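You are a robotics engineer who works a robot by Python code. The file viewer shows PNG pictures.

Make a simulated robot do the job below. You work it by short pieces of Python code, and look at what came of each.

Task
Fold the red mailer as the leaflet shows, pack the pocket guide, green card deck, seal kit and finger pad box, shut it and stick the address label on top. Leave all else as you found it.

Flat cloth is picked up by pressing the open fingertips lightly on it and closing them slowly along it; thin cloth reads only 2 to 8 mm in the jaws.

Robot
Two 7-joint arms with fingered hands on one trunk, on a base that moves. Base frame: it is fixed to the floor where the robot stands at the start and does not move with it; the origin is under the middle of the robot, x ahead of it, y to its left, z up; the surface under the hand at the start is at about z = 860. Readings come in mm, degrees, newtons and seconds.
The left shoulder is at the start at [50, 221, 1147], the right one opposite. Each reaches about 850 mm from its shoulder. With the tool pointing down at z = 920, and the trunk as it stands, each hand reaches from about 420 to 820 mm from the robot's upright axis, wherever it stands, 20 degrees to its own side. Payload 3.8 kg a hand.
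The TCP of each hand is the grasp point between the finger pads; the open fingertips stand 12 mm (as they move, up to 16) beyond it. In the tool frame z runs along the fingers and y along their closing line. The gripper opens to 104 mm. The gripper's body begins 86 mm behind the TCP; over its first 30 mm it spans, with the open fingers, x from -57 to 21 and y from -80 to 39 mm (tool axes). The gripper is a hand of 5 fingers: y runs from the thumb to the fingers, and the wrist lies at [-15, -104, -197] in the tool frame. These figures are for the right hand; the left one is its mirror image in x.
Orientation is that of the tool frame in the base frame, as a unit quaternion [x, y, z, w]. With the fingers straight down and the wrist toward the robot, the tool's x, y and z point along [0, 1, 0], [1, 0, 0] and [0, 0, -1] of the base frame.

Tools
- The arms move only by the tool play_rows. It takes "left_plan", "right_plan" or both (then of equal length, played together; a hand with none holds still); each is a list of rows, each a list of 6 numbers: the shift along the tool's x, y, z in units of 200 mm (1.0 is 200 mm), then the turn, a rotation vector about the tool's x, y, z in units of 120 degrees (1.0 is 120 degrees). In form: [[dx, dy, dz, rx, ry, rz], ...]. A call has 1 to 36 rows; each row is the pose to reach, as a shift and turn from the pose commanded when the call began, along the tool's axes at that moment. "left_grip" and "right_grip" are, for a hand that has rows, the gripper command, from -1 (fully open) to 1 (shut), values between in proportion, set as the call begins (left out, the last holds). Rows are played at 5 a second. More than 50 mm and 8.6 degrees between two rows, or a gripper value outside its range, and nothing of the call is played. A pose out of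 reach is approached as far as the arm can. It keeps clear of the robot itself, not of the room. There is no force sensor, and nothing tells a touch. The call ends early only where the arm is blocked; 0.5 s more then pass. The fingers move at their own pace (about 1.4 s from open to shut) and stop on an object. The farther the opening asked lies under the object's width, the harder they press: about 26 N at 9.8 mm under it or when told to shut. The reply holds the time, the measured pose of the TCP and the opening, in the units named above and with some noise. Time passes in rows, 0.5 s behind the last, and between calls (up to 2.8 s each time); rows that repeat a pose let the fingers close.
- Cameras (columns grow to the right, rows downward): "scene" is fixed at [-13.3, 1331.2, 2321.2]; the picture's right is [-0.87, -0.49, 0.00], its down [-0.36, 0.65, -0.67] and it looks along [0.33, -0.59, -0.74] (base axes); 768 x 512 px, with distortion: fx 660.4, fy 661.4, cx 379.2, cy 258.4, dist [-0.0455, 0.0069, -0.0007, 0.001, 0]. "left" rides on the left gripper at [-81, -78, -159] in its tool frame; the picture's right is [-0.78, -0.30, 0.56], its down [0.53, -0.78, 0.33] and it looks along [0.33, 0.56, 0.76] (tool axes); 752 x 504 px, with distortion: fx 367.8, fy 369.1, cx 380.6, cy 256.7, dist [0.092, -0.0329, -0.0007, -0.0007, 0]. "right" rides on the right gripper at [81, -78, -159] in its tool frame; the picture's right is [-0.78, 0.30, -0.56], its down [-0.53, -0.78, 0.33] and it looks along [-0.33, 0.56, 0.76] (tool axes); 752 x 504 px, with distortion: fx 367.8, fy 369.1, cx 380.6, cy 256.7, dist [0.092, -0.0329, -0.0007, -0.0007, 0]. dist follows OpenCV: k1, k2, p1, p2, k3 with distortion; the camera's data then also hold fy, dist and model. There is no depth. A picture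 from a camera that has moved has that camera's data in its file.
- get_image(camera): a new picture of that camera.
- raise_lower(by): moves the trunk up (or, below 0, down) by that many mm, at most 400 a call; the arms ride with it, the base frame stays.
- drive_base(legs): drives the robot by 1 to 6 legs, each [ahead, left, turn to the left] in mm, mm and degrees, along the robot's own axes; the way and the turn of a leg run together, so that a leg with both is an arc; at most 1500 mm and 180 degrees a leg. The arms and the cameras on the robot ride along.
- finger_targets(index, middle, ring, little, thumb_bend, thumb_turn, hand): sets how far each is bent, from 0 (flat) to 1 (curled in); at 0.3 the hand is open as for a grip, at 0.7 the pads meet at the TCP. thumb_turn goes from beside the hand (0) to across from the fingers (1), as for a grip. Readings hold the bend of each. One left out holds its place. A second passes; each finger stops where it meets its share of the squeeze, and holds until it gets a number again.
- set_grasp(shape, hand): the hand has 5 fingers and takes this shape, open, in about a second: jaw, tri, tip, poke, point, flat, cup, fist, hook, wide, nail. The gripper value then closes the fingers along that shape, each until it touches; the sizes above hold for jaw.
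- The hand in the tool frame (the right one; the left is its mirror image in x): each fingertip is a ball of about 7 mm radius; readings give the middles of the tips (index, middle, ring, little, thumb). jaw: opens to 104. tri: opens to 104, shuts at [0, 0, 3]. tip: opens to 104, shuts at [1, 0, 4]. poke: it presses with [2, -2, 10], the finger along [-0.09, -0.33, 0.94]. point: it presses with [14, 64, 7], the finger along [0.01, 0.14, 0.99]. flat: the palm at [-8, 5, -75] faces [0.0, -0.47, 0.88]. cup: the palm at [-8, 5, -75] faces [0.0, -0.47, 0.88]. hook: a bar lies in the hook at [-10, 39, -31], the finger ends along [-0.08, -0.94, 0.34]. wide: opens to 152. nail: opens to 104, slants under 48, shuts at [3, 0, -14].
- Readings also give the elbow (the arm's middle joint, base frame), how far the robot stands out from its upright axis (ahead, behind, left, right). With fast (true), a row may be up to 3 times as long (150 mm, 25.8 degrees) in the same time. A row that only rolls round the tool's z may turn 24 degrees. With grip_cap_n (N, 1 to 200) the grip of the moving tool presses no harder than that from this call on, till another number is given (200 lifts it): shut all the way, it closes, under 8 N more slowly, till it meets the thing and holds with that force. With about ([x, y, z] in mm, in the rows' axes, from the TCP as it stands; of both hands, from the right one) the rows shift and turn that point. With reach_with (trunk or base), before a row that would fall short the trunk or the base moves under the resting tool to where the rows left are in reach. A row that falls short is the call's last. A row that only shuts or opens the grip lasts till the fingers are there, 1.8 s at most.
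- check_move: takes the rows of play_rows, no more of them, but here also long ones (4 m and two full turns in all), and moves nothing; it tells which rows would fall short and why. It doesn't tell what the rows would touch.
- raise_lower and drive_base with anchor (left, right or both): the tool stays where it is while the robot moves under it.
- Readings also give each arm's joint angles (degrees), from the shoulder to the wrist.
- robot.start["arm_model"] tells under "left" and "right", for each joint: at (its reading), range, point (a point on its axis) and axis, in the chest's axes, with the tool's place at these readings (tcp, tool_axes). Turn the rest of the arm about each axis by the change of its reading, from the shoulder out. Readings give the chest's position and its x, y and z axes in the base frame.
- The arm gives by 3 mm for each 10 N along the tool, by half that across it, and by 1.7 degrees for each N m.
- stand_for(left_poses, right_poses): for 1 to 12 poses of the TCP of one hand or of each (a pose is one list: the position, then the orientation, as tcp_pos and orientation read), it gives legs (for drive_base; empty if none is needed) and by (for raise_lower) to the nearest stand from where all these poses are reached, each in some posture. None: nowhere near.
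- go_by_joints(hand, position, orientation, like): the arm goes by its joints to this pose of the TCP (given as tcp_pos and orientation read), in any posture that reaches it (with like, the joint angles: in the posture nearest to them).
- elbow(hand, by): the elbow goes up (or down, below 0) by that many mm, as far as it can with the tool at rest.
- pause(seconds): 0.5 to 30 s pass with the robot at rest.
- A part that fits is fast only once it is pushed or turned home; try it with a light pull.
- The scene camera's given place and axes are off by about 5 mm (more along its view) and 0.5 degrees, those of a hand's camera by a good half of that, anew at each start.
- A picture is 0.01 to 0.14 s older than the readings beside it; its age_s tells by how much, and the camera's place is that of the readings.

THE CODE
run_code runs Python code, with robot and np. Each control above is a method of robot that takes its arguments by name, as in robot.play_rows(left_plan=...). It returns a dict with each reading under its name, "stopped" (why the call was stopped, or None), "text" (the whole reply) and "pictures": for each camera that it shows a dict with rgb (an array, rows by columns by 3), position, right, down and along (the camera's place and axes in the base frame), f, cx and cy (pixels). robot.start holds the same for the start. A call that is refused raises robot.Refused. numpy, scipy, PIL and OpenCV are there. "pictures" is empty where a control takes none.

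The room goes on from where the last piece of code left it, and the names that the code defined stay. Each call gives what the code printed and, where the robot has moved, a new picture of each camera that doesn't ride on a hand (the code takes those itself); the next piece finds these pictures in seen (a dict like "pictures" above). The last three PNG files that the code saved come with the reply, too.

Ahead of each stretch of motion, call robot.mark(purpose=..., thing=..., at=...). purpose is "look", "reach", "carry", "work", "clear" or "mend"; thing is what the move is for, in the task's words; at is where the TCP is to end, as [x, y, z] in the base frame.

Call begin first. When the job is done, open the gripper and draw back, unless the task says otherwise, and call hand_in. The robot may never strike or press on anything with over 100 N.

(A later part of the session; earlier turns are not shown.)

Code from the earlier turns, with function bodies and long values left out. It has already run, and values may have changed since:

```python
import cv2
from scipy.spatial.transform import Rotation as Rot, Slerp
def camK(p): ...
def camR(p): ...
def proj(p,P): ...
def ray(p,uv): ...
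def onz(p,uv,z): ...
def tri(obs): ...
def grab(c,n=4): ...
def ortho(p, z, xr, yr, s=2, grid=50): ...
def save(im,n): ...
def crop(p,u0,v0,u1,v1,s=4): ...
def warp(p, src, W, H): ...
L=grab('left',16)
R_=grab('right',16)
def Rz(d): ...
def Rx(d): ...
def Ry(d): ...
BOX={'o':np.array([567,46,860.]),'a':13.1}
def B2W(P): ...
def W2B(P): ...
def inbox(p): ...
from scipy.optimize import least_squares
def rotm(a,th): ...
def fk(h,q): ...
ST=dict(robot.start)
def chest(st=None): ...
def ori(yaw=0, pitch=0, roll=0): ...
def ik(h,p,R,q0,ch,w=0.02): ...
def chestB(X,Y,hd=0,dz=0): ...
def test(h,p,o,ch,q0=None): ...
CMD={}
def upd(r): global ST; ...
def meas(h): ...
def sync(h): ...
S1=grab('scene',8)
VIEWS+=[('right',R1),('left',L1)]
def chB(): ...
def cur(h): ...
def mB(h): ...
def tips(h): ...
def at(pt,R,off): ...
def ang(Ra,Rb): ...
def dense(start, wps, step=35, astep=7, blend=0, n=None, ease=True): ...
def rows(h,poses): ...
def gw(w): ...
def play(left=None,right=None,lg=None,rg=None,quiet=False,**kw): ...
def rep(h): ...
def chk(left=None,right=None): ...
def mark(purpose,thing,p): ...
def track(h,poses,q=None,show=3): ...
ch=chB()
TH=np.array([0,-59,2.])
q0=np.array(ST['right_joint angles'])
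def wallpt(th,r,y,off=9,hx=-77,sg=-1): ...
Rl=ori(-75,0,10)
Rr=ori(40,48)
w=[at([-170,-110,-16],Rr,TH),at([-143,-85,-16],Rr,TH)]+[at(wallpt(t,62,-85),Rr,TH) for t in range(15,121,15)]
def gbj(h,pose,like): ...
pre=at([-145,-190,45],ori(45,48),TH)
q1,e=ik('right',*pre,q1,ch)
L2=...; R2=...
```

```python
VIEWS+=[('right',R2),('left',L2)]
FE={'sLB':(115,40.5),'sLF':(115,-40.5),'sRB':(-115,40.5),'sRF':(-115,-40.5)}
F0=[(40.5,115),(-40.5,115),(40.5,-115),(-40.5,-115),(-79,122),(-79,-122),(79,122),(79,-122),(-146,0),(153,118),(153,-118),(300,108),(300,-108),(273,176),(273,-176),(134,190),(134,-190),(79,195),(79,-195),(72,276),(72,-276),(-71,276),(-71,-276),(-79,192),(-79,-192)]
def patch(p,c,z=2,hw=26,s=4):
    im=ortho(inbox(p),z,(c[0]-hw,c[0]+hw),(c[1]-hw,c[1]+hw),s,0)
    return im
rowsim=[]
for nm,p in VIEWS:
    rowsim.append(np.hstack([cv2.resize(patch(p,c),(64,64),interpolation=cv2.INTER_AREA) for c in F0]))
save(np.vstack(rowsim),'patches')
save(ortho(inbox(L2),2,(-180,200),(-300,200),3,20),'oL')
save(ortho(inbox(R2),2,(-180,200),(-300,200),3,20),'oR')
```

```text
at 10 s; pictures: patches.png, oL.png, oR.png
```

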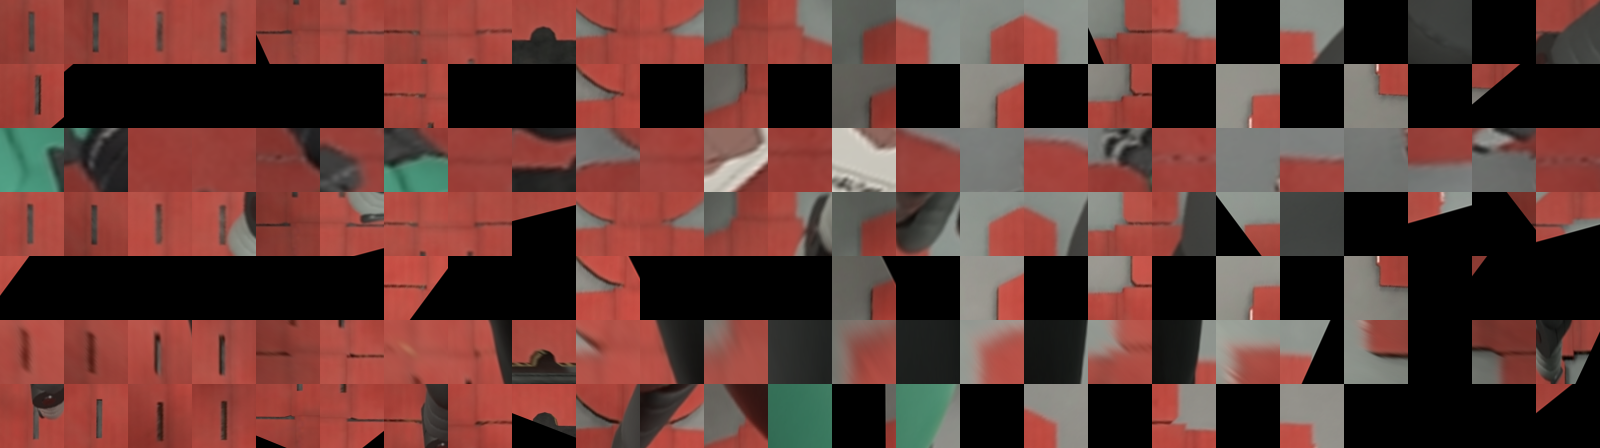

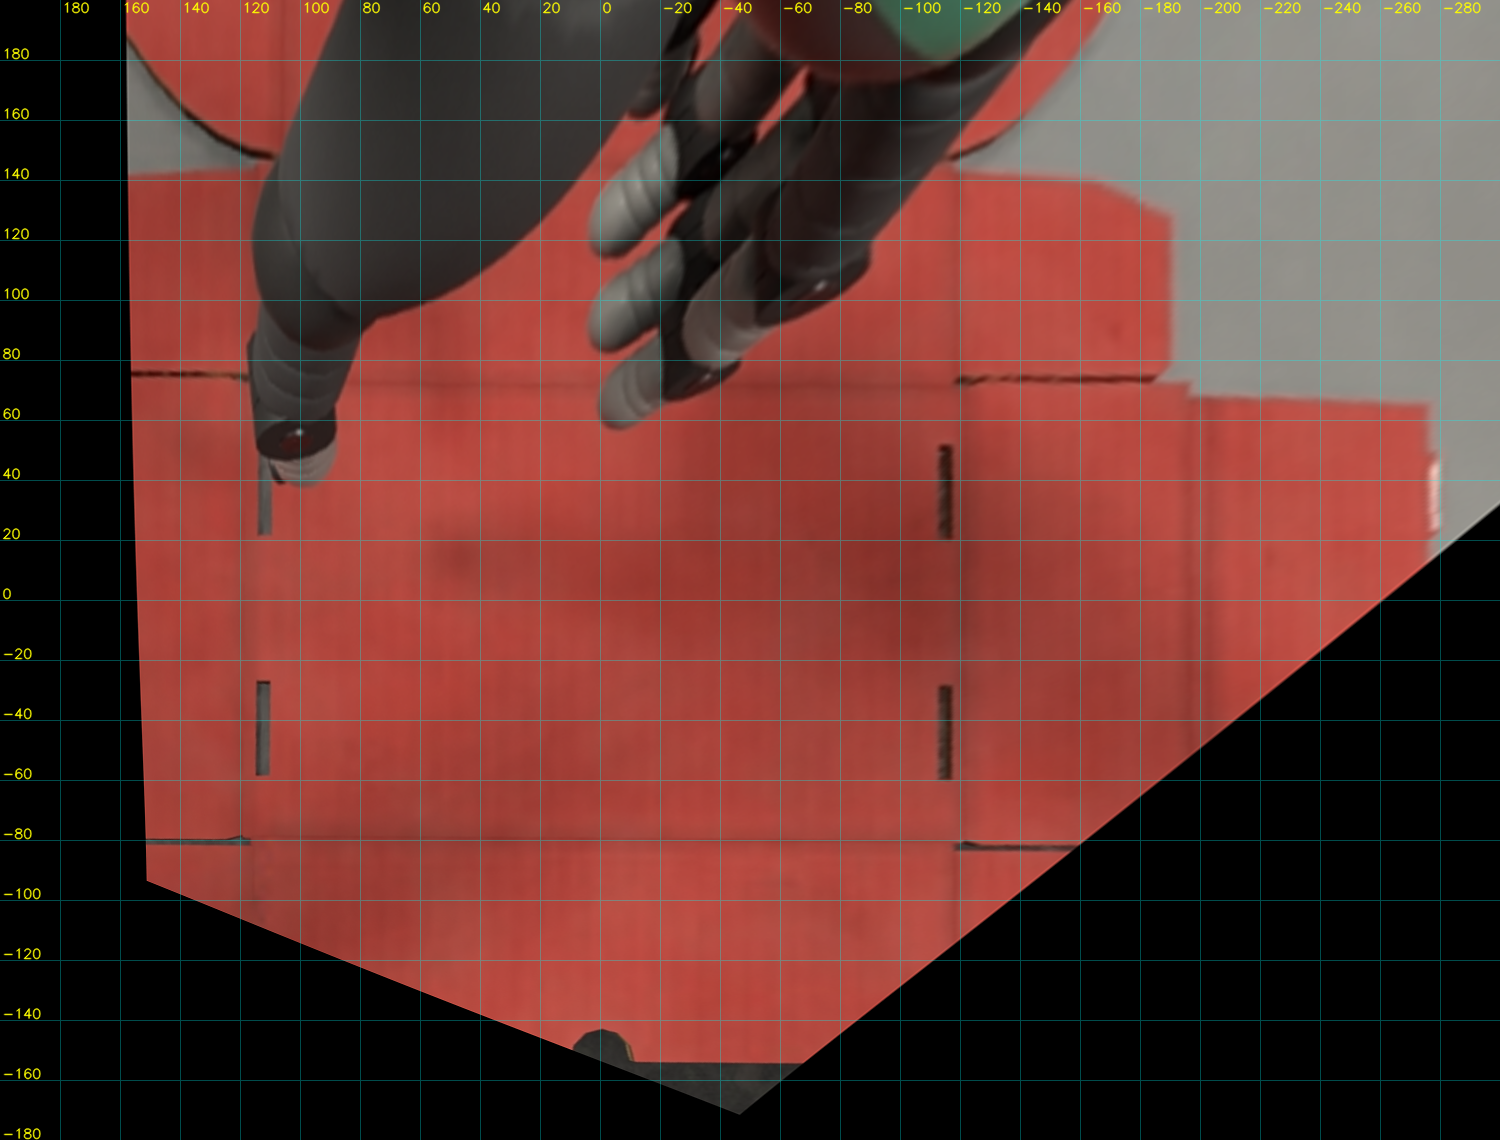

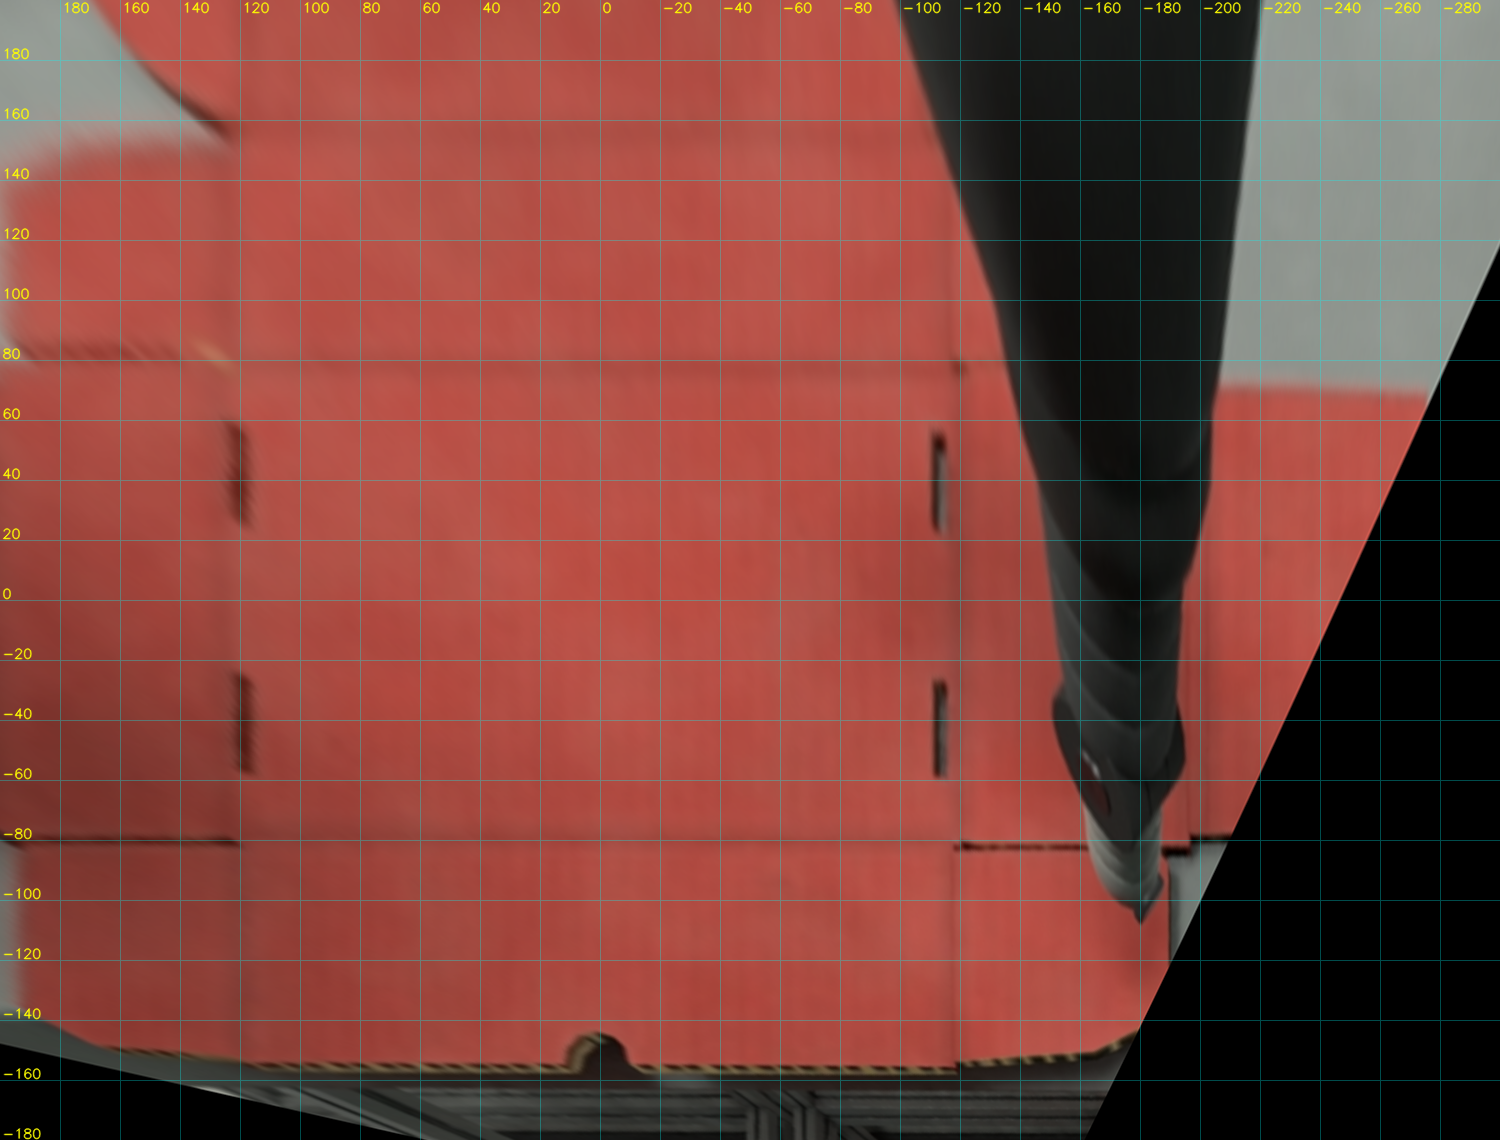

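```python
def mir(P): return [(x,-y) for x,y in P]
arc=[(218,176.5),(200,166.5),(186,157),(173,145),(163,132.5),(156.5,120),(153.5,110.5)]
notch=[(-152+10.5*np.sin(a),10.5*np.cos(a)) for a in np.linspace(0,np.pi,7)]
PAN={'base':[(-77.5,-118.5),(-77.5,118.5),(77.5,118.5),(77.5,-118.5)],
 'front':[(-77.5,-118),(-77.5,118),(-152,118)]+notch+[(-152,-118)],
 'back':[(77.5,-118),(77.5,118),(151.5,118),(151.5,-118)],
 'lid':[(151.5,-110.5),(151.5,110.5),(303,110.5),(303,-110.5)],
 'tuck':[(303,-105),(303,105),(352,105),(362,102),(369,95),(372,85),(372,-85),(369,-95),(362,-102),(352,-105)],
 'dustL':[(296,110.5),(273,176.5)]+arc,
 'earBL':[(80.5,118),(80.5,186),(84,190.5),(134,190.5),(147,166),(149.5,118)],
 'earFL':[(-80.5,118),(-80.5,186),(-84,190.5),(-134,190.5),(-147,166),(-150,118)],
 'sideL':[(-78.5,118.5),(-78.5,197),(78.5,197),(78.5,118.5)],
 'stripL':[(-73.5,197),(-73.5,203),(73.5,203),(73.5,197)],
 'innerL':[(-73.5,203),(-71,276.5),(-55,276.5),(-52,280),(-29,280),(-26,276.5),(26,276.5),(29,280),(52,280),(55,276.5),(71,276.5),(73.5,203)]}
for k in list(PAN):
    if k.endswith('L'): PAN[k[:-1]+'R']=mir(PAN[k])
SLOTS=[[(sx*24.5,sy*112.7),(sx*56.5,sy*112.7),(sx*56.5,sy*117.5),(sx*24.5,sy*117.5)] for sx in(1,-1) for sy in (1,-1)]
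s=4;TM=np.zeros((700*s,700*s),np.float32)
def tp(P): return np.round(np.array([[(350-y)*s,(450-x)*s] for x,y in P])*16).astype(np.int32)
for P in PAN.values(): cv2.fillPoly(TM,[tp(P)],1,shift=4)
for P in SLOTS: cv2.fillPoly(TM,[tp(P)],0,shift=4)
TM=cv2.GaussianBlur(TM,(0,0),3)
def red(im):
    im=im.astype(np.float32); return im[...,0]-im[...,1]
def match(p,c,hw=18,sr=8,z=2,sh=(0,0)):
    im=ortho(inbox(p),z,(c[0]+sh[0]-hw-sr,c[0]+sh[0]+hw+sr),(c[1]+sh[1]-hw-sr,c[1]+sh[1]+hw+sr),s,0)
    if (im.sum(2)==0).mean()>0.02: return None
    v=int((450-c[0]-hw)*s);u=int((350-c[1]-hw)*s);T=TM[v:v+2*hw*s,u:u+2*hw*s]
    m=cv2.matchTemplate(red(im),T,cv2.TM_CCOEFF_NORMED);j=np.unravel_index(m.argmax(),m.shape)
    return np.array([c[0]+sh[0]+sr-j[0]/s,c[1]+sh[1]+sr-j[1]/s,z]),m.max()
VIEWS.append(('scene',S1))
OBS=[]
F1=[f for f in F0 if abs(f[0])!=79 or abs(f[1])>150]+[(-152,118),(-152,-118),(365,98),(365,-98),(-134,190),(-134,-190)]
for i,(nm,p) in enumerate(VIEWS):
    n=0
    for c in F1:
        m=match(p,c,sh=(3,-32) if nm=='scene' else (0,0),sr=10 if nm=='scene' else 8)
        if m and m[1]>(0.93 if abs(c[0])!=40.5 else 0.7):
            OBS.append((i,np.array(c,float),proj(inbox(p),m[0])));n+=1
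    print(i,nm,n)
CAL={k:np.zeros(6) for k in('left','right','scene')}
def corr(p,c):
    q=dict(p);R=camR(p);q['position']=p['position']+c[:3]@R
    R2_=Rot.from_rotvec(np.radians(c[3:])).as_matrix()@R
    q['right'],q['down'],q['along']=R2_;return q
def res(x,ret=False):
    cs={'left':x[0:6],'right':x[6:12],'scene':x[12:18]};out=[]
    V=[inbox(corr(p,cs[nm])) for nm,p in VIEWS]
    for i,c,uv in OBS:
        P=Rz(x[21])@np.r_[c*x[22],0]+x[18:21]
        out.append(proj(V[i],P)-uv)
    if ret:return np.array(out)
    pr=np.r_[x[0:3]/3,x[3:6]/.3,x[6:9]/3,x[9:12]/.3,x[12:15]/8,x[15:18]/.5]
    return np.r_[np.ravel(out)/0.6,pr]
x0=np.zeros(23);x0[20]=2;x0[22]=1
sol=least_squares(res,x0,loss='soft_l1');x=sol.x
print(x[:18].reshape(3,6),x[18:],x[22]*1000)
e=res(x,True)
for i in range(len(VIEWS)):
    k=[j for j,o in enumerate(OBS) if o[0]==i]
    if k:print(i,e[k].mean(0),e[k].std(0))
print(np.sqrt(np.diag(np.linalg.inv(sol.jac.T@sol.jac))))
```

```text
0 right 18
1 left 8
2 scene 15
3 right 12
4 left 4
5 right 8
6 left 6
7 scene 15
[[ 0.84 -0.3  -2.58  0.5   0.34 -0.27]
 [-0.68  0.02  2.52  0.37  0.07 -0.04]
 [ 1.39  1.3  -1.75  0.67  0.17  0.27]] [-2.16  0.27  0.85 -0.2   1.  ] 996.7503920086007
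0 [-0.27 -0.28] [0.39 0.38]
1 [ 0.48 -0.16] [0.48 0.34]
2 [ 0.01 -0.  ] [0.19 0.08]
3 [0.33 0.33] [0.43 0.31]
4 [-0.83  0.52] [0.31 0.11]
5 [0.19 0.02] [0.53 0.65]
6 [-0.08 -0.09] [0.21 0.24]
7 [-0.01  0.01] [0.11 0.07]
[1.53 1.13 1.06 0.18 0.14 0.09 1.39 1.11 1.32 0.13 0.1  0.09 5.29 5.26 5.36 0.15 0.15 0.15 0.39 0.84 1.02 0.12 0.  ]
at 10 s; pictures: none, as the robot has not moved
```

```python
CAL={'left':x[0:6].copy(),'right':x[6:12].copy(),'scene':x[12:18].copy()}
BOX={'o':B2W([-2.2,0.3,0]),'a':12.9}; TAB=dict(BOX)
_g=grab
def look(c,n=4): return corr(_g(c,n),CAL[c])
Rc=corr(R_,CAL['right']);Lc=corr(L,CAL['left'])
print('table edge',W2B(onz(Rc,[[430,471],[480,476]],859.5)),W2B(onz(Lc,[[600,457],[740,366]],859.5)))
def hinge(P,o,a,deg): return (np.asarray(P,float)-o)@rotm(a,np.radians(deg)).T+o
ANG0=dict(front=0,back=0,lid=0,tuck=0,**{k+s_:0 for k in('dust','earB','earF','side','strip','inner') for s_ in 'LR'})
TREE={'front':('base',(-77.5,0),(0,1,0)),'back':('base',(77.5,0),(0,-1,0)),'lid':('back',(151.5,0),(0,-1,0)),'tuck':('lid',(303,0),(0,-1,0))}
for s_,g in(('L',1),('R',-1)):
    TREE.update({'dust'+s_:('lid',(0,g*110.5),(g,0,0)),'earB'+s_:('back',(0,g*118),(g,0,0)),'earF'+s_:('front',(0,g*118),(g,0,0)),
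      'side'+s_:('base',(0,g*119),(g,0,0)),'strip'+s_:('side'+s_,(0,g*197),(g,0,0)),'inner'+s_:('strip'+s_,(0,g*203),(g,0,0))})
def pp(name,P,A):
    P=np.asarray(P,float)
    if P.shape[-1]==2:P=np.concatenate([P,np.ones(P.shape[:-1]+(1,))],-1)
    while name!='base':
        par,o,a=TREE[name];P=hinge(P,np.r_[o,0.7],a,A.get(name,0));name=par
    if any(k in A for k in('dx','dy','yaw','tx','ty','dz')):
        P=P@(Rz(A.get('yaw',0))@Rx(A.get('tx',0))@Ry(A.get('ty',0))).T+[A.get('dx',0),A.get('dy',0),A.get('dz',0)]
    return P
def overlay(p,A,sc=2,box=None,only=None,pts=None):
    box=box or (0,0,p['rgb'].shape[1],p['rgb'].shape[0])
    im=crop(p,*box,sc).copy();q=inbox(p)
    if A is not None:
      for k,P in PAN.items():
        if only and k not in only: continue
        P=np.array(P+[P[0]],float);D=np.vstack([np.linspace(P[i],P[i+1],8) for i in range(len(P)-1)])
        uv=proj(q,pp(k,D,A));ok=uv[:,0]>-5000;uv=(uv-box[:2]+.5)*sc-.5
        for i in range(len(uv)-1):
            if ok[i] and ok[i+1]: cv2.line(im,tuple(np.round(uv[i]*8).astype(int).tolist()),tuple(np.round(uv[i+1]*8).astype(int).tolist()),(0,255,255),1,cv2.LINE_AA,3)
    if pts is not None:
        for u in (proj(q,pts)-box[:2]+.5)*sc-.5: cv2.circle(im,(int(u[0]),int(u[1])),3,(255,255,0),-1)
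    return im
SB=(270,110,530,330)
def show(A=None,sc=2):
    global cL,cR,cS
    cL,cR,cS=look('left'),look('right'),look('scene',6)
    save(overlay(cL,A,sc),'l');save(overlay(cR,A,sc),'r');save(overlay(cS,A,5,SB),'s')
Rr=ori(40,48)
mark('reach','front wall of the red mailer',at([-160,-90,-15],Rr,TH)[0])
rp=dense(cur('right'),[at([-178,-150,25],Rr,TH),at([-175,-105,-15],Rr,TH),at([-160,-90,-15],Rr,TH)],step=25,blend=0.7)
track('right',rp,show=2)
lp=dense(cur('left'),[(np.array([18,53,20.]),Rl)],step=20)+dense((np.array([18,53,20.]),Rl),[(np.array([18,53,10.]),Rl)],step=4)
play(left=lp,right=rp)
print(ST['left_fingertips'],ST['left_bend'])
show(ANG0)
```

```text
table edge [[-133.37 -323.16   -0.5 ]
 [-131.27 -418.38   -0.5 ]] [[-132.7   419.02   -0.5 ]
 [-135.77  288.32   -0.5 ]]
0 [-122. -156.   86.] e0.0 [-27.  42.  16. 139.  98. -27. -53.] el [-576. -423.   97.]
1 [-136. -140.   78.] e2.8 [-31.  42.  13. 142.  93. -21. -52.] el [-588. -422.  103.]
2 [-146. -124.   68.] e10.0 [-33.  46.   7. 142.  94. -13. -55.] el [-585. -435.  116.]
3 [-148. -107.   54.] e6.1 [-30.  40.   2. 142.  80. -15. -48.] el [-592. -411.   94.]
4 [-146.  -90.   39.] e0.0 [-29.  32.  -2. 142.  69. -19. -44.] el [-601. -378.   71.]
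6 [-131.  -66.   30.] e0.0 [-23.  25.  -8. 138.  60. -23. -42.] el [-588. -345.   44.]
left t 12.2 tcp [15.4 54.1 14.3] err [-2.6  1.1  4.3] aerr 0.8 w 64.2 q [ 54.  30. -44.  96.  65. -73. -35.]
   tips [[21.0, 15.9, 10.2], [37.0, 19.0, 13.0], [51.9, 21.8, 19.7], [63.3, 24.6, 34.0], [5.7, 93.3, 11.1]]
right t 12.2 tcp [-129.6  -64.8   30.4] err [1.3 0.8 0.2] aerr 0.1 w 103.7 q [-22.  28.  -8. 138.  60. -21. -40.]
   tips [[-102.6, -33.0, 72.1], [-90.6, -45.7, 71.7], [-80.5, -60.2, 74.7], [-83.8, -82.3, 85.8], [-158.8, -89.1, -14.7]]
[[-5.1, 38.3, 3.8], [11.4, 39.5, 3.9], [27.5, 40.7, 0.0], [41.6, 41.1, -12.0], [0.2, -40.4, 2.8]] [0.46, 0.45, 0.45, 0.45, 0.45, 0.99]
at 12 s; pictures: scene, l.png, r.png, s.png
```

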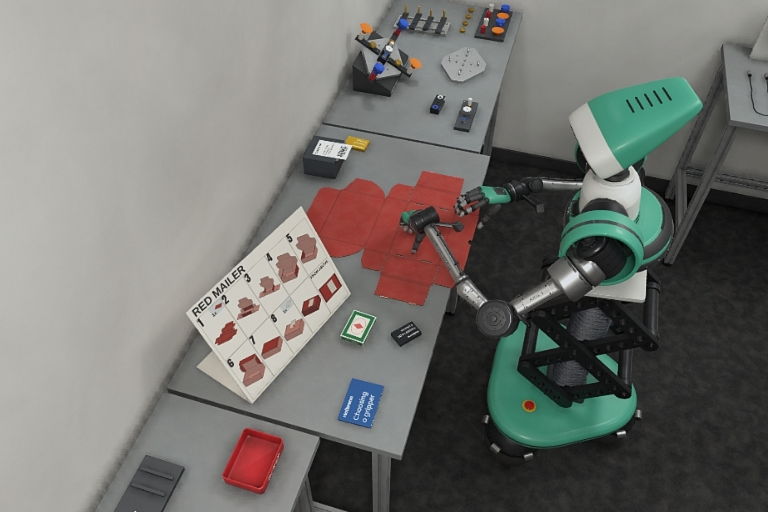

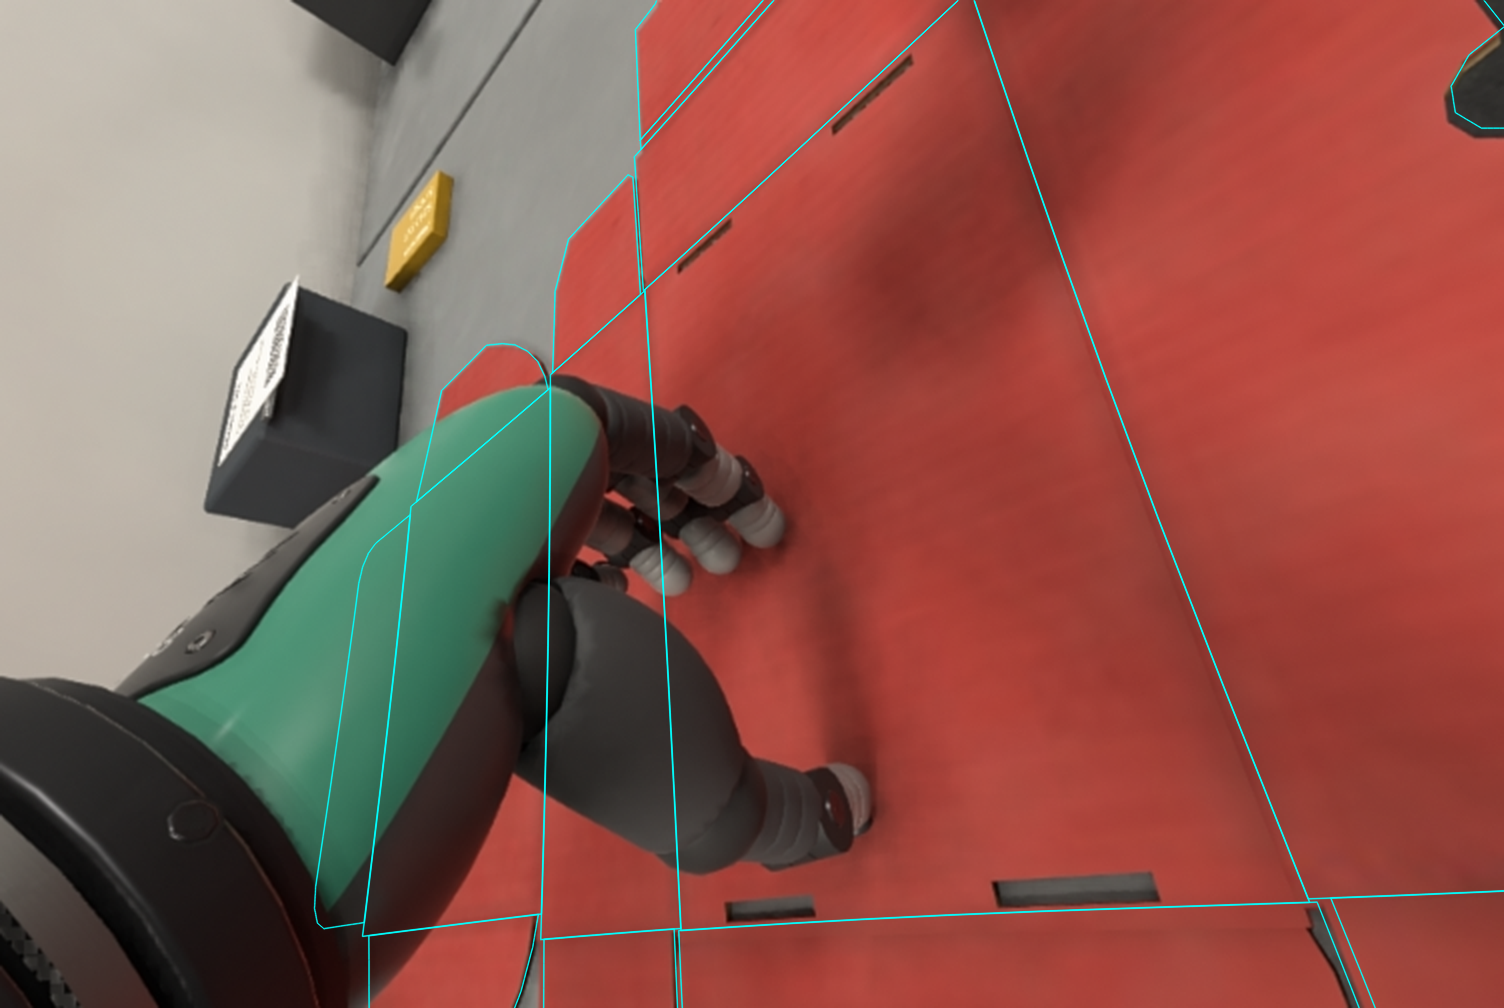

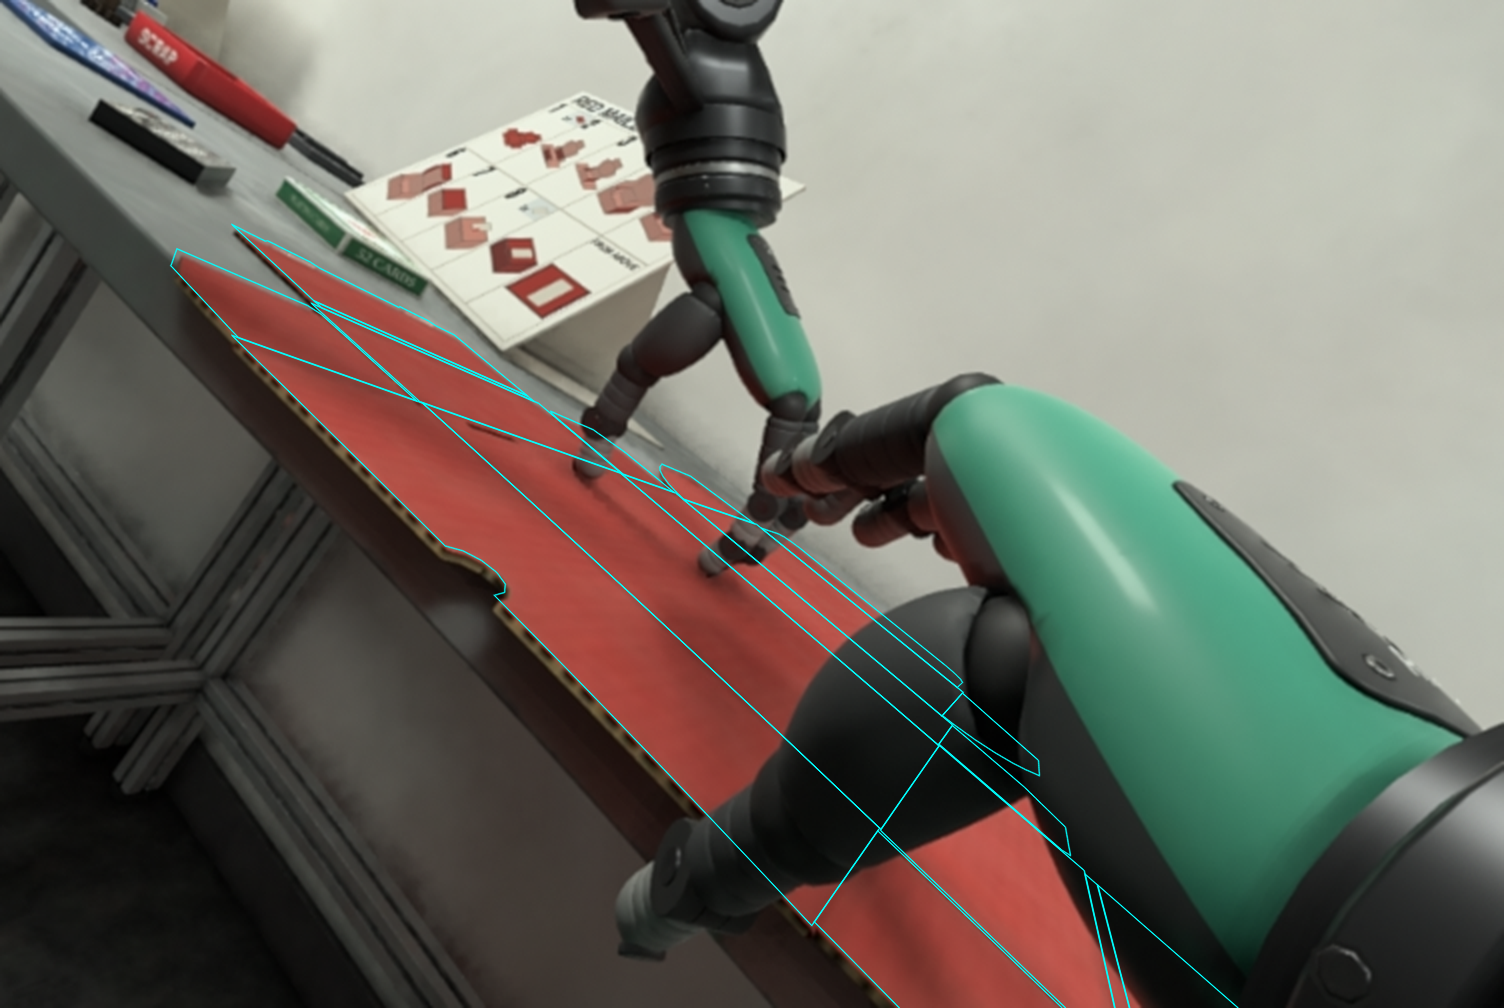

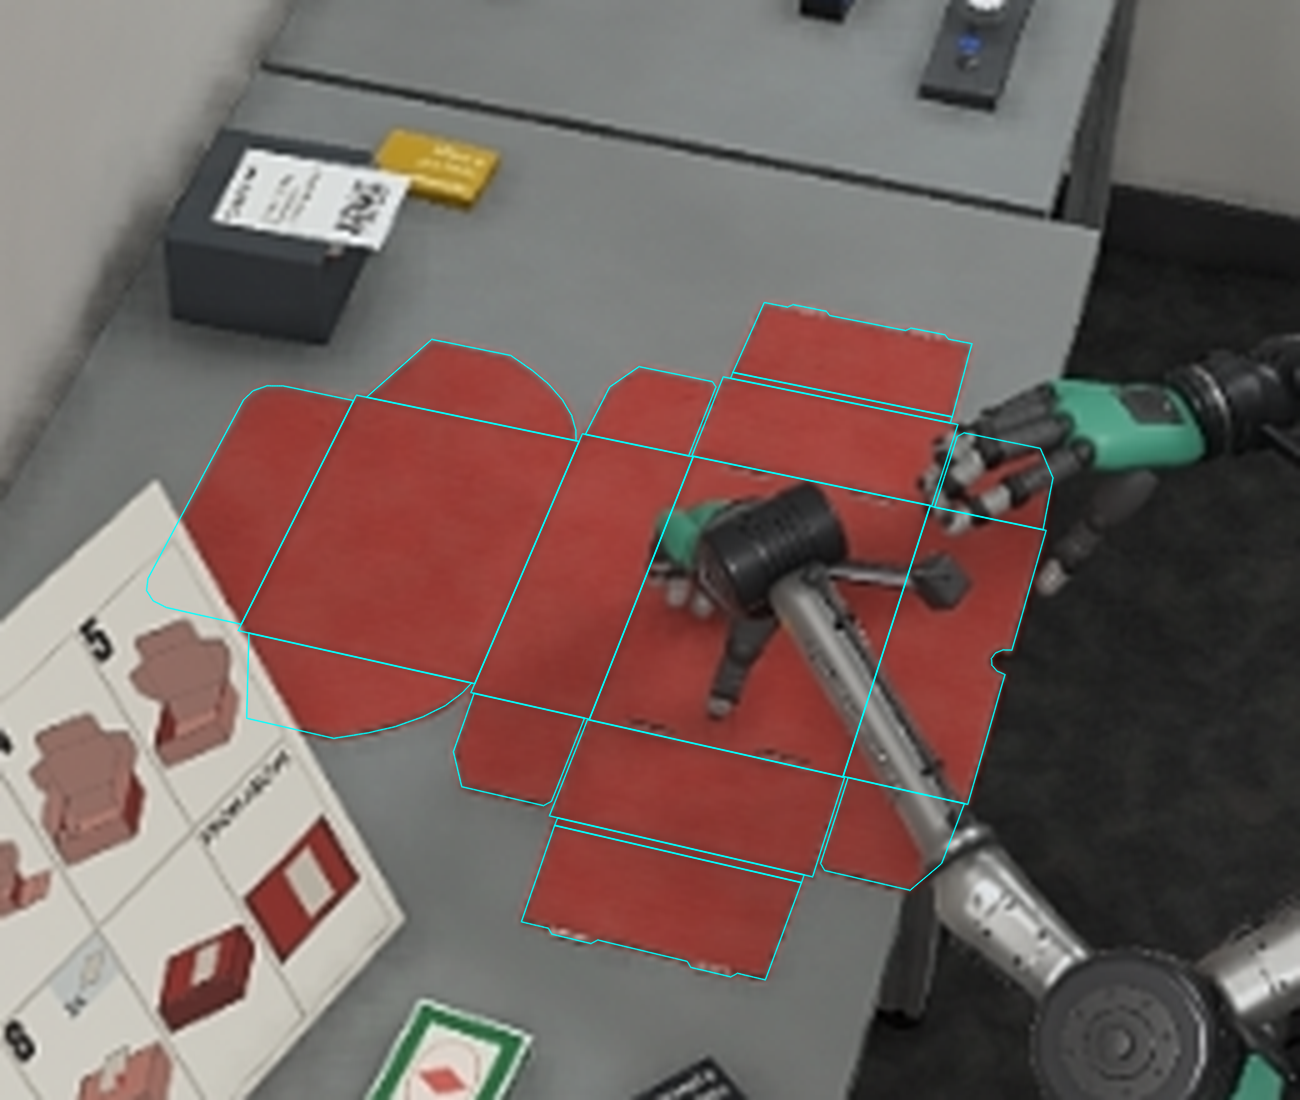

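```python
CMD['left']=(CMD['left'][0]+Rz(BOX['a'])@np.array([-2.5,2.2,1.4]),CMD['left'][1])
CMD['right']=(CMD['right'][0]+Rz(BOX['a'])@np.array([1.0,0.5,0]),CMD['right'][1])
w=[at([-144.5,-92,-14],Rr,TH),at([-143.5,-92,2],Rr,TH)]+[at(wallpt(t,62,-92),Rr,TH) for t in range(20,116,5)]
mark('work','front wall of the red mailer',w[-1][0])
play(right=dense(cur('right'),w,step=11))
show(dict(ANG0,front=115))
```

```text
right t 15.7 tcp [-30.9 -68.  107.7] err [-1.  -0.4  1.5] aerr 0.3 w 98.6 q [  5.  19.  -7. 130.  51. -42. -24.]
   tips [[-3.5, -36.3, 149.2], [8.4, -49.0, 148.8], [18.5, -63.5, 151.8], [15.2, -85.6, 162.9], [-59.9, -91.8, 64.7]]
at 16 s; pictures: scene, l.png, r.png, s.png
```

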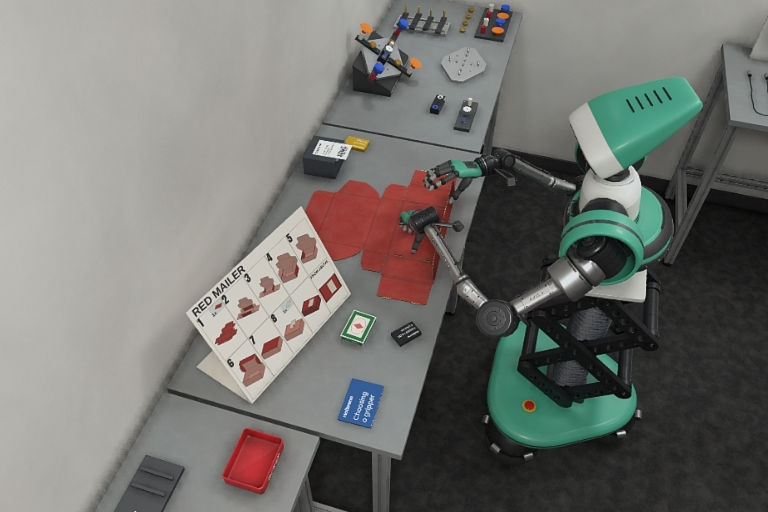

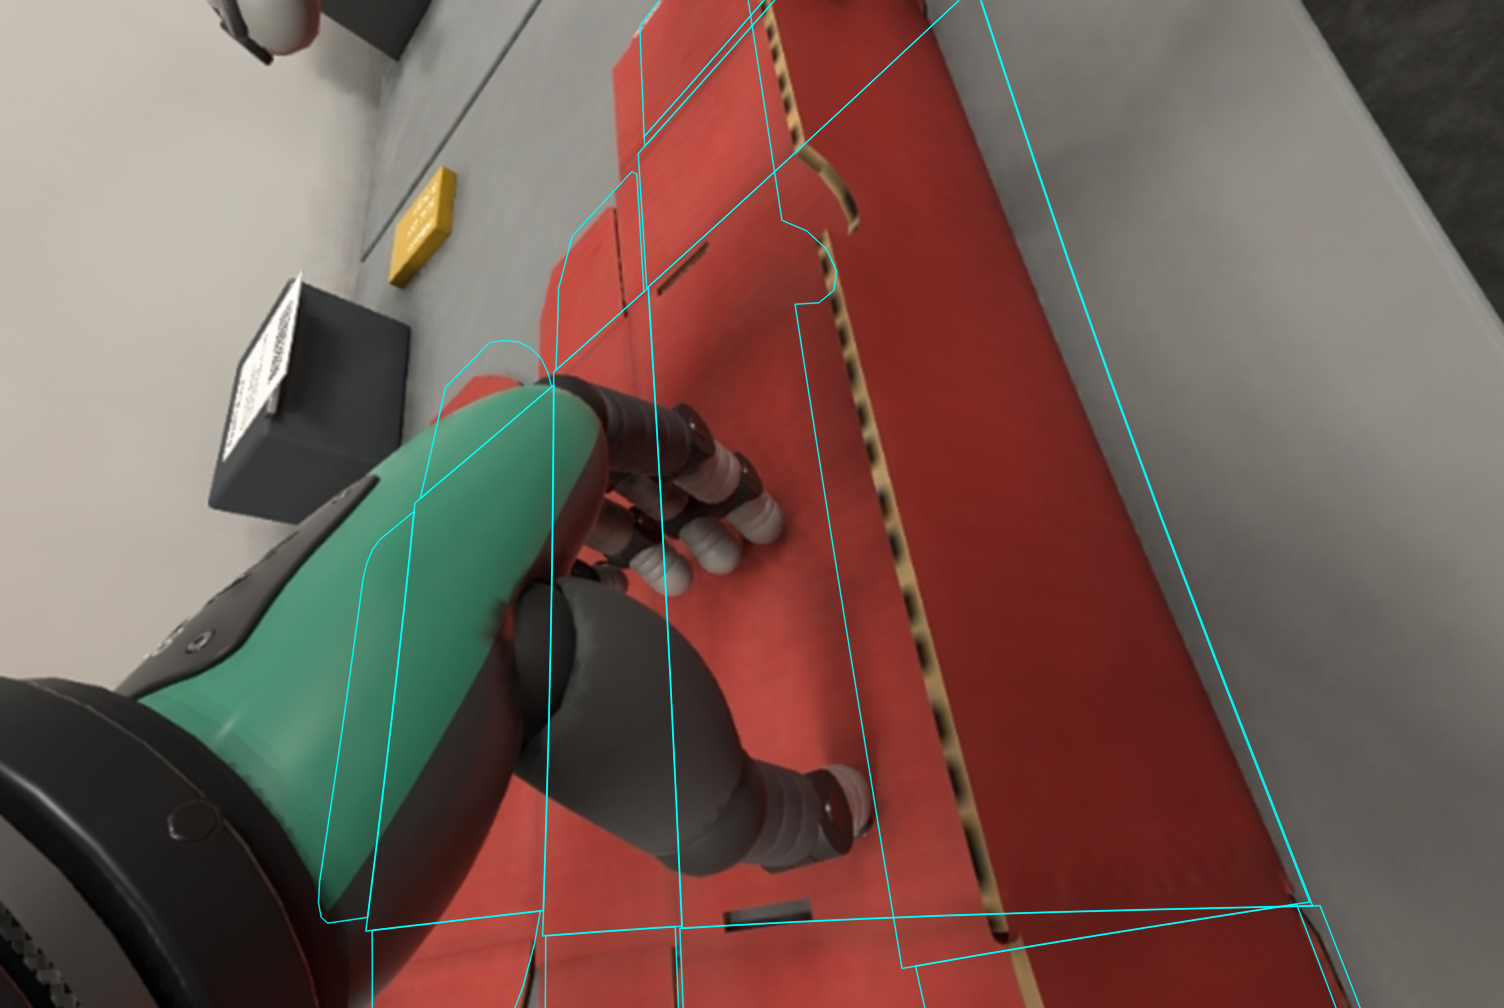

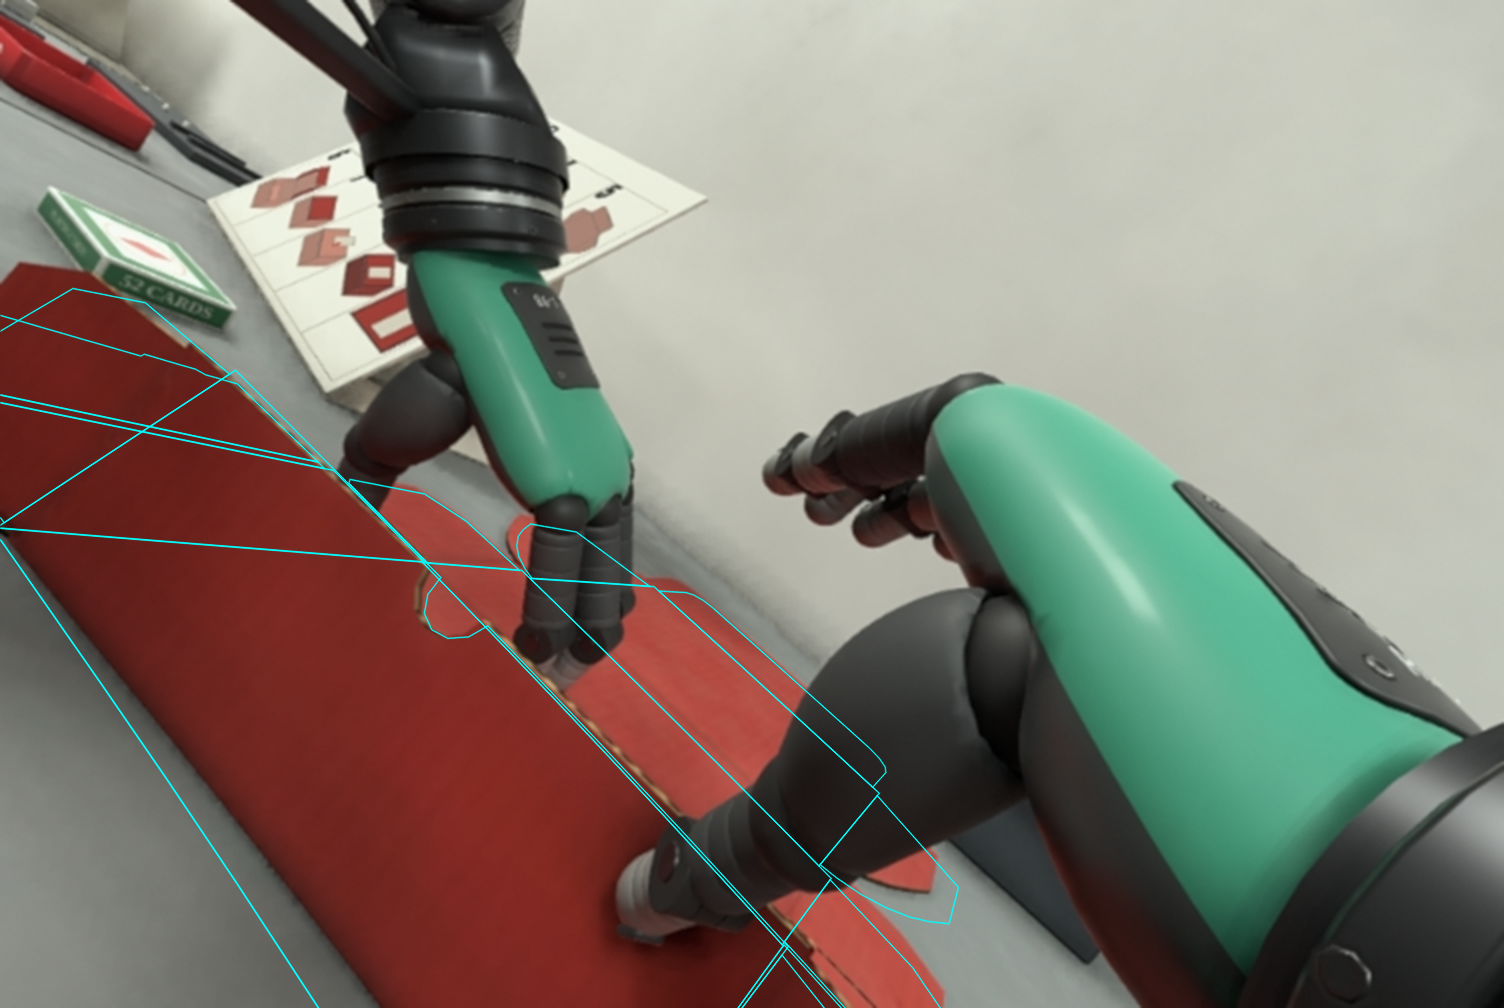

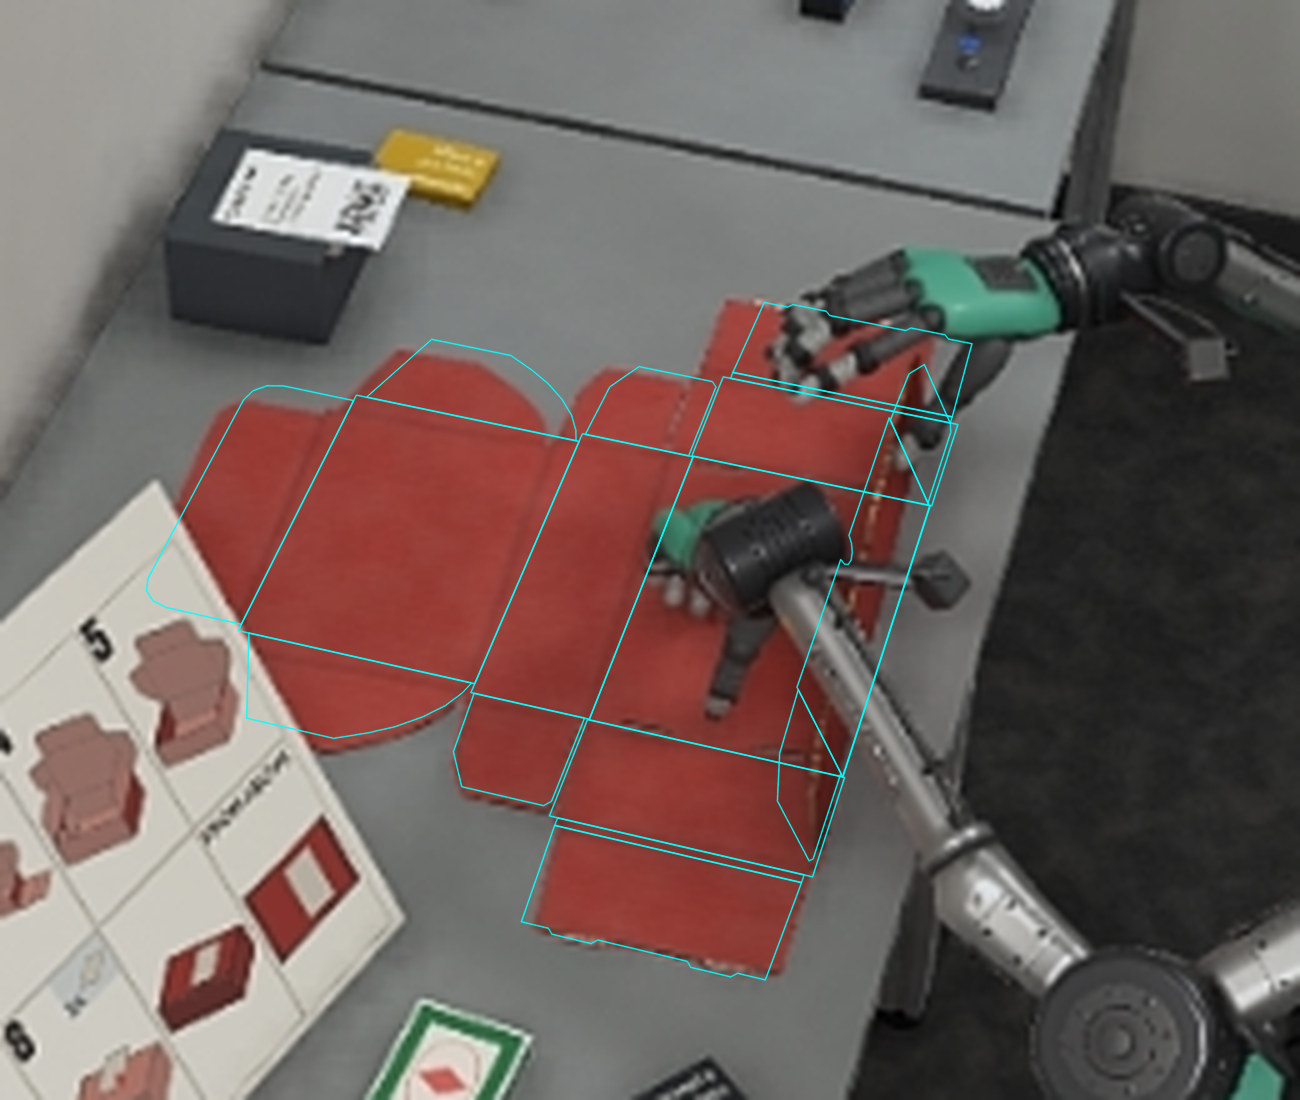

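```python
def px(c,u,v):
    if c=='s': return np.array([(u+.5)/5-.5+SB[0],(v+.5)/5-.5+SB[1]])
    return np.array([(u+.5)/2-.5,(v+.5)/2-.5])
def fit(obs,free,A,prior=None):
    cams={'l':inbox(cL),'r':inbox(cR),'s':inbox(cS)};A=dict(A)
    def f(x):
        B=dict(A,**dict(zip(free,x)));o=[]
        for c,pn,P,uv in obs:
            uv=px(c,*uv);P=np.array(P,float)
            if P.ndim==1:o+=list(proj(cams[c],pp(pn,P,B))-uv)
            else:
                X=pp(pn,P,B);d=ray(cams[c],uv)[0];n=np.cross(X[0]-cams[c]['position'],X[1]-cams[c]['position'])
                o.append(cams[c]['f']*(n@d)/np.linalg.norm(n))
        return np.r_[o,0.01*(x-np.array([A.get(k,0) for k in free]))]
    s_=least_squares(f,[A.get(k,0.) for k in free],loss='soft_l1',f_scale=2)
    print({k:round(float(v),1) for k,v in zip(free,s_.x)},'res',s_.fun[:-len(free)].round(1))
    return dict(A,**dict(zip(free,s_.x)))
ob=[('l','base',(40.5,-115),(683,268)),('l','base',(40.5,115),(767,915)),('l','front',(-152,118),(1000,940)),('l','front',(-152,10.5),(826,234)),('l','front',(-152,-10.5),(800,150)),
 ('l','innerR',(71,-276.5),(614,70)),('s','innerR',(71,-276.5),(727,300)),('s','innerL',(71,276.5),(540,923)),('s','dustR',(273,-176.5),(402,350)),('r','front',(-152,-10.5),(486,622))]
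A=fit(ob,['dx','dy','yaw','front'],dict(ANG0,front=100))
print(ST['right_fingertips'],ST['right_bend'],ST['left_fingertips'],ST['left_bend']);rep('left')
```

```text
{'dx': 8.5, 'dy': 0.0, 'yaw': 3.1, 'front': 98.5} res [-0.3 -0.3  0.5  0.7  0.2 -1.  -2.9 -0.3  0.1  0.4 -1.1 -1.7  0.2 -0.1 -1.9  1.1 -0.7 -0.3 -3.4 -3.2]
[[6.9, 58.5, 2.7], [-10.5, 58.9, 3.7], [-28.1, 60.1, 0.5], [-42.9, 57.1, -19.4], [0.3, -57.1, 1.1]] [0.3, 0.3, 0.3, 0.3, 0.34, 0.97] [[-6.1, 40.3, 4.3], [11.4, 39.5, 3.9], [27.5, 40.7, 0.0], [41.6, 41.1, -12.0], [0.2, -40.4, 2.8]] [0.45, 0.45, 0.45, 0.45, 0.45, 1.0]
left t 15.7 tcp [17.2 54.  15.1] err [ 1.7 -1.2  3.7] aerr 0.8 w 64.2 q [ 54.  30. -44.  96.  65. -72. -35.]
   tips [[22.7, 13.7, 10.3], [39.0, 19.0, 13.8], [53.9, 21.9, 20.5], [65.3, 24.7, 34.9], [7.3, 93.2, 11.9]]
at 16 s; pictures: none, as the robot has not moved
```

```python
def rebase(A):
    global BOX
    BOX={'o':B2W([A.get('dx',0),A.get('dy',0),0]),'a':BOX['a']+A.get('yaw',0)}
    A=dict(A)
    for k in('dx','dy','yaw'):A.pop(k,None)
    print('BOX',BOX); return A
A=rebase(A)
p,R=cur('left')
Rl2=R@Rx(0)  # keep heading, tip 2 deg so that the thumb bears too
Rl2=rotm(R[:,0],np.radians(-2))@R
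print((Rl2@np.array([0,-40,3])).round(1),(R@np.array([0,-40,3])).round(1))
if (Rl2@np.array([0,-40,3]))[2]>(R@np.array([0,-40,3]))[2]: Rl2=rotm(R[:,0],np.radians(2))@R
mark('work','front wall of the red mailer',at(wallpt(118,62,-92,8),Rr,TH)[0])
play(left=dense(cur('left'),[(p+[0,0,-4],Rl2)],n=2))
print(ST['left_fingertips'])
Rr=cur('right')[1]
print(tips('right')[4],wallpt(100,62,-92))
play(right=dense(cur('right'),[at(wallpt(t,62,-90,8),Rr,TH) for t in (108,113,118)],step=6))
show(dict(A,front=113))
```

```text
BOX {'o': array([573.12,  47.73, 860.  ]), 'a': np.float64(16.037746415826593)}
[-7.4 39.2 -4.3] [-7.7 39.3 -3. ]
left t 16.6 tcp [10.3 52.1 15.9] err [ 0.3 -2.6  8.5] aerr 0.6 w 62.0 q [ 53.  30. -43.  96.  65. -72. -36.]
   tips [[11.3, 14.9, 11.7], [29.8, 15.7, 15.1], [44.9, 17.7, 21.8], [56.4, 20.0, 36.2], [3.3, 92.9, 13.1]]
[[-7.2, 36.5, 3.9], [11.4, 39.5, 3.9], [27.5, 40.7, 0.0], [41.6, 41.1, -12.0], [1.0, -41.5, 2.0]]
[-73.19 -88.37  64.99] [-75.1  -92.    63.62]
right t 18.1 tcp [-24.7 -69.9 104.4] err [-0.1 -2.7 -0.3] aerr 0.2 w 96.0 q [  8.  20.  -8. 126.  52. -41. -24.]
   tips [[4.3, -39.7, 145.9], [15.5, -53.1, 145.5], [24.8, -68.1, 148.6], [20.2, -90.0, 159.7], [-53.8, -93.1, 60.9]]
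at 19 s; pictures: scene, l.png, r.png, s.png
```

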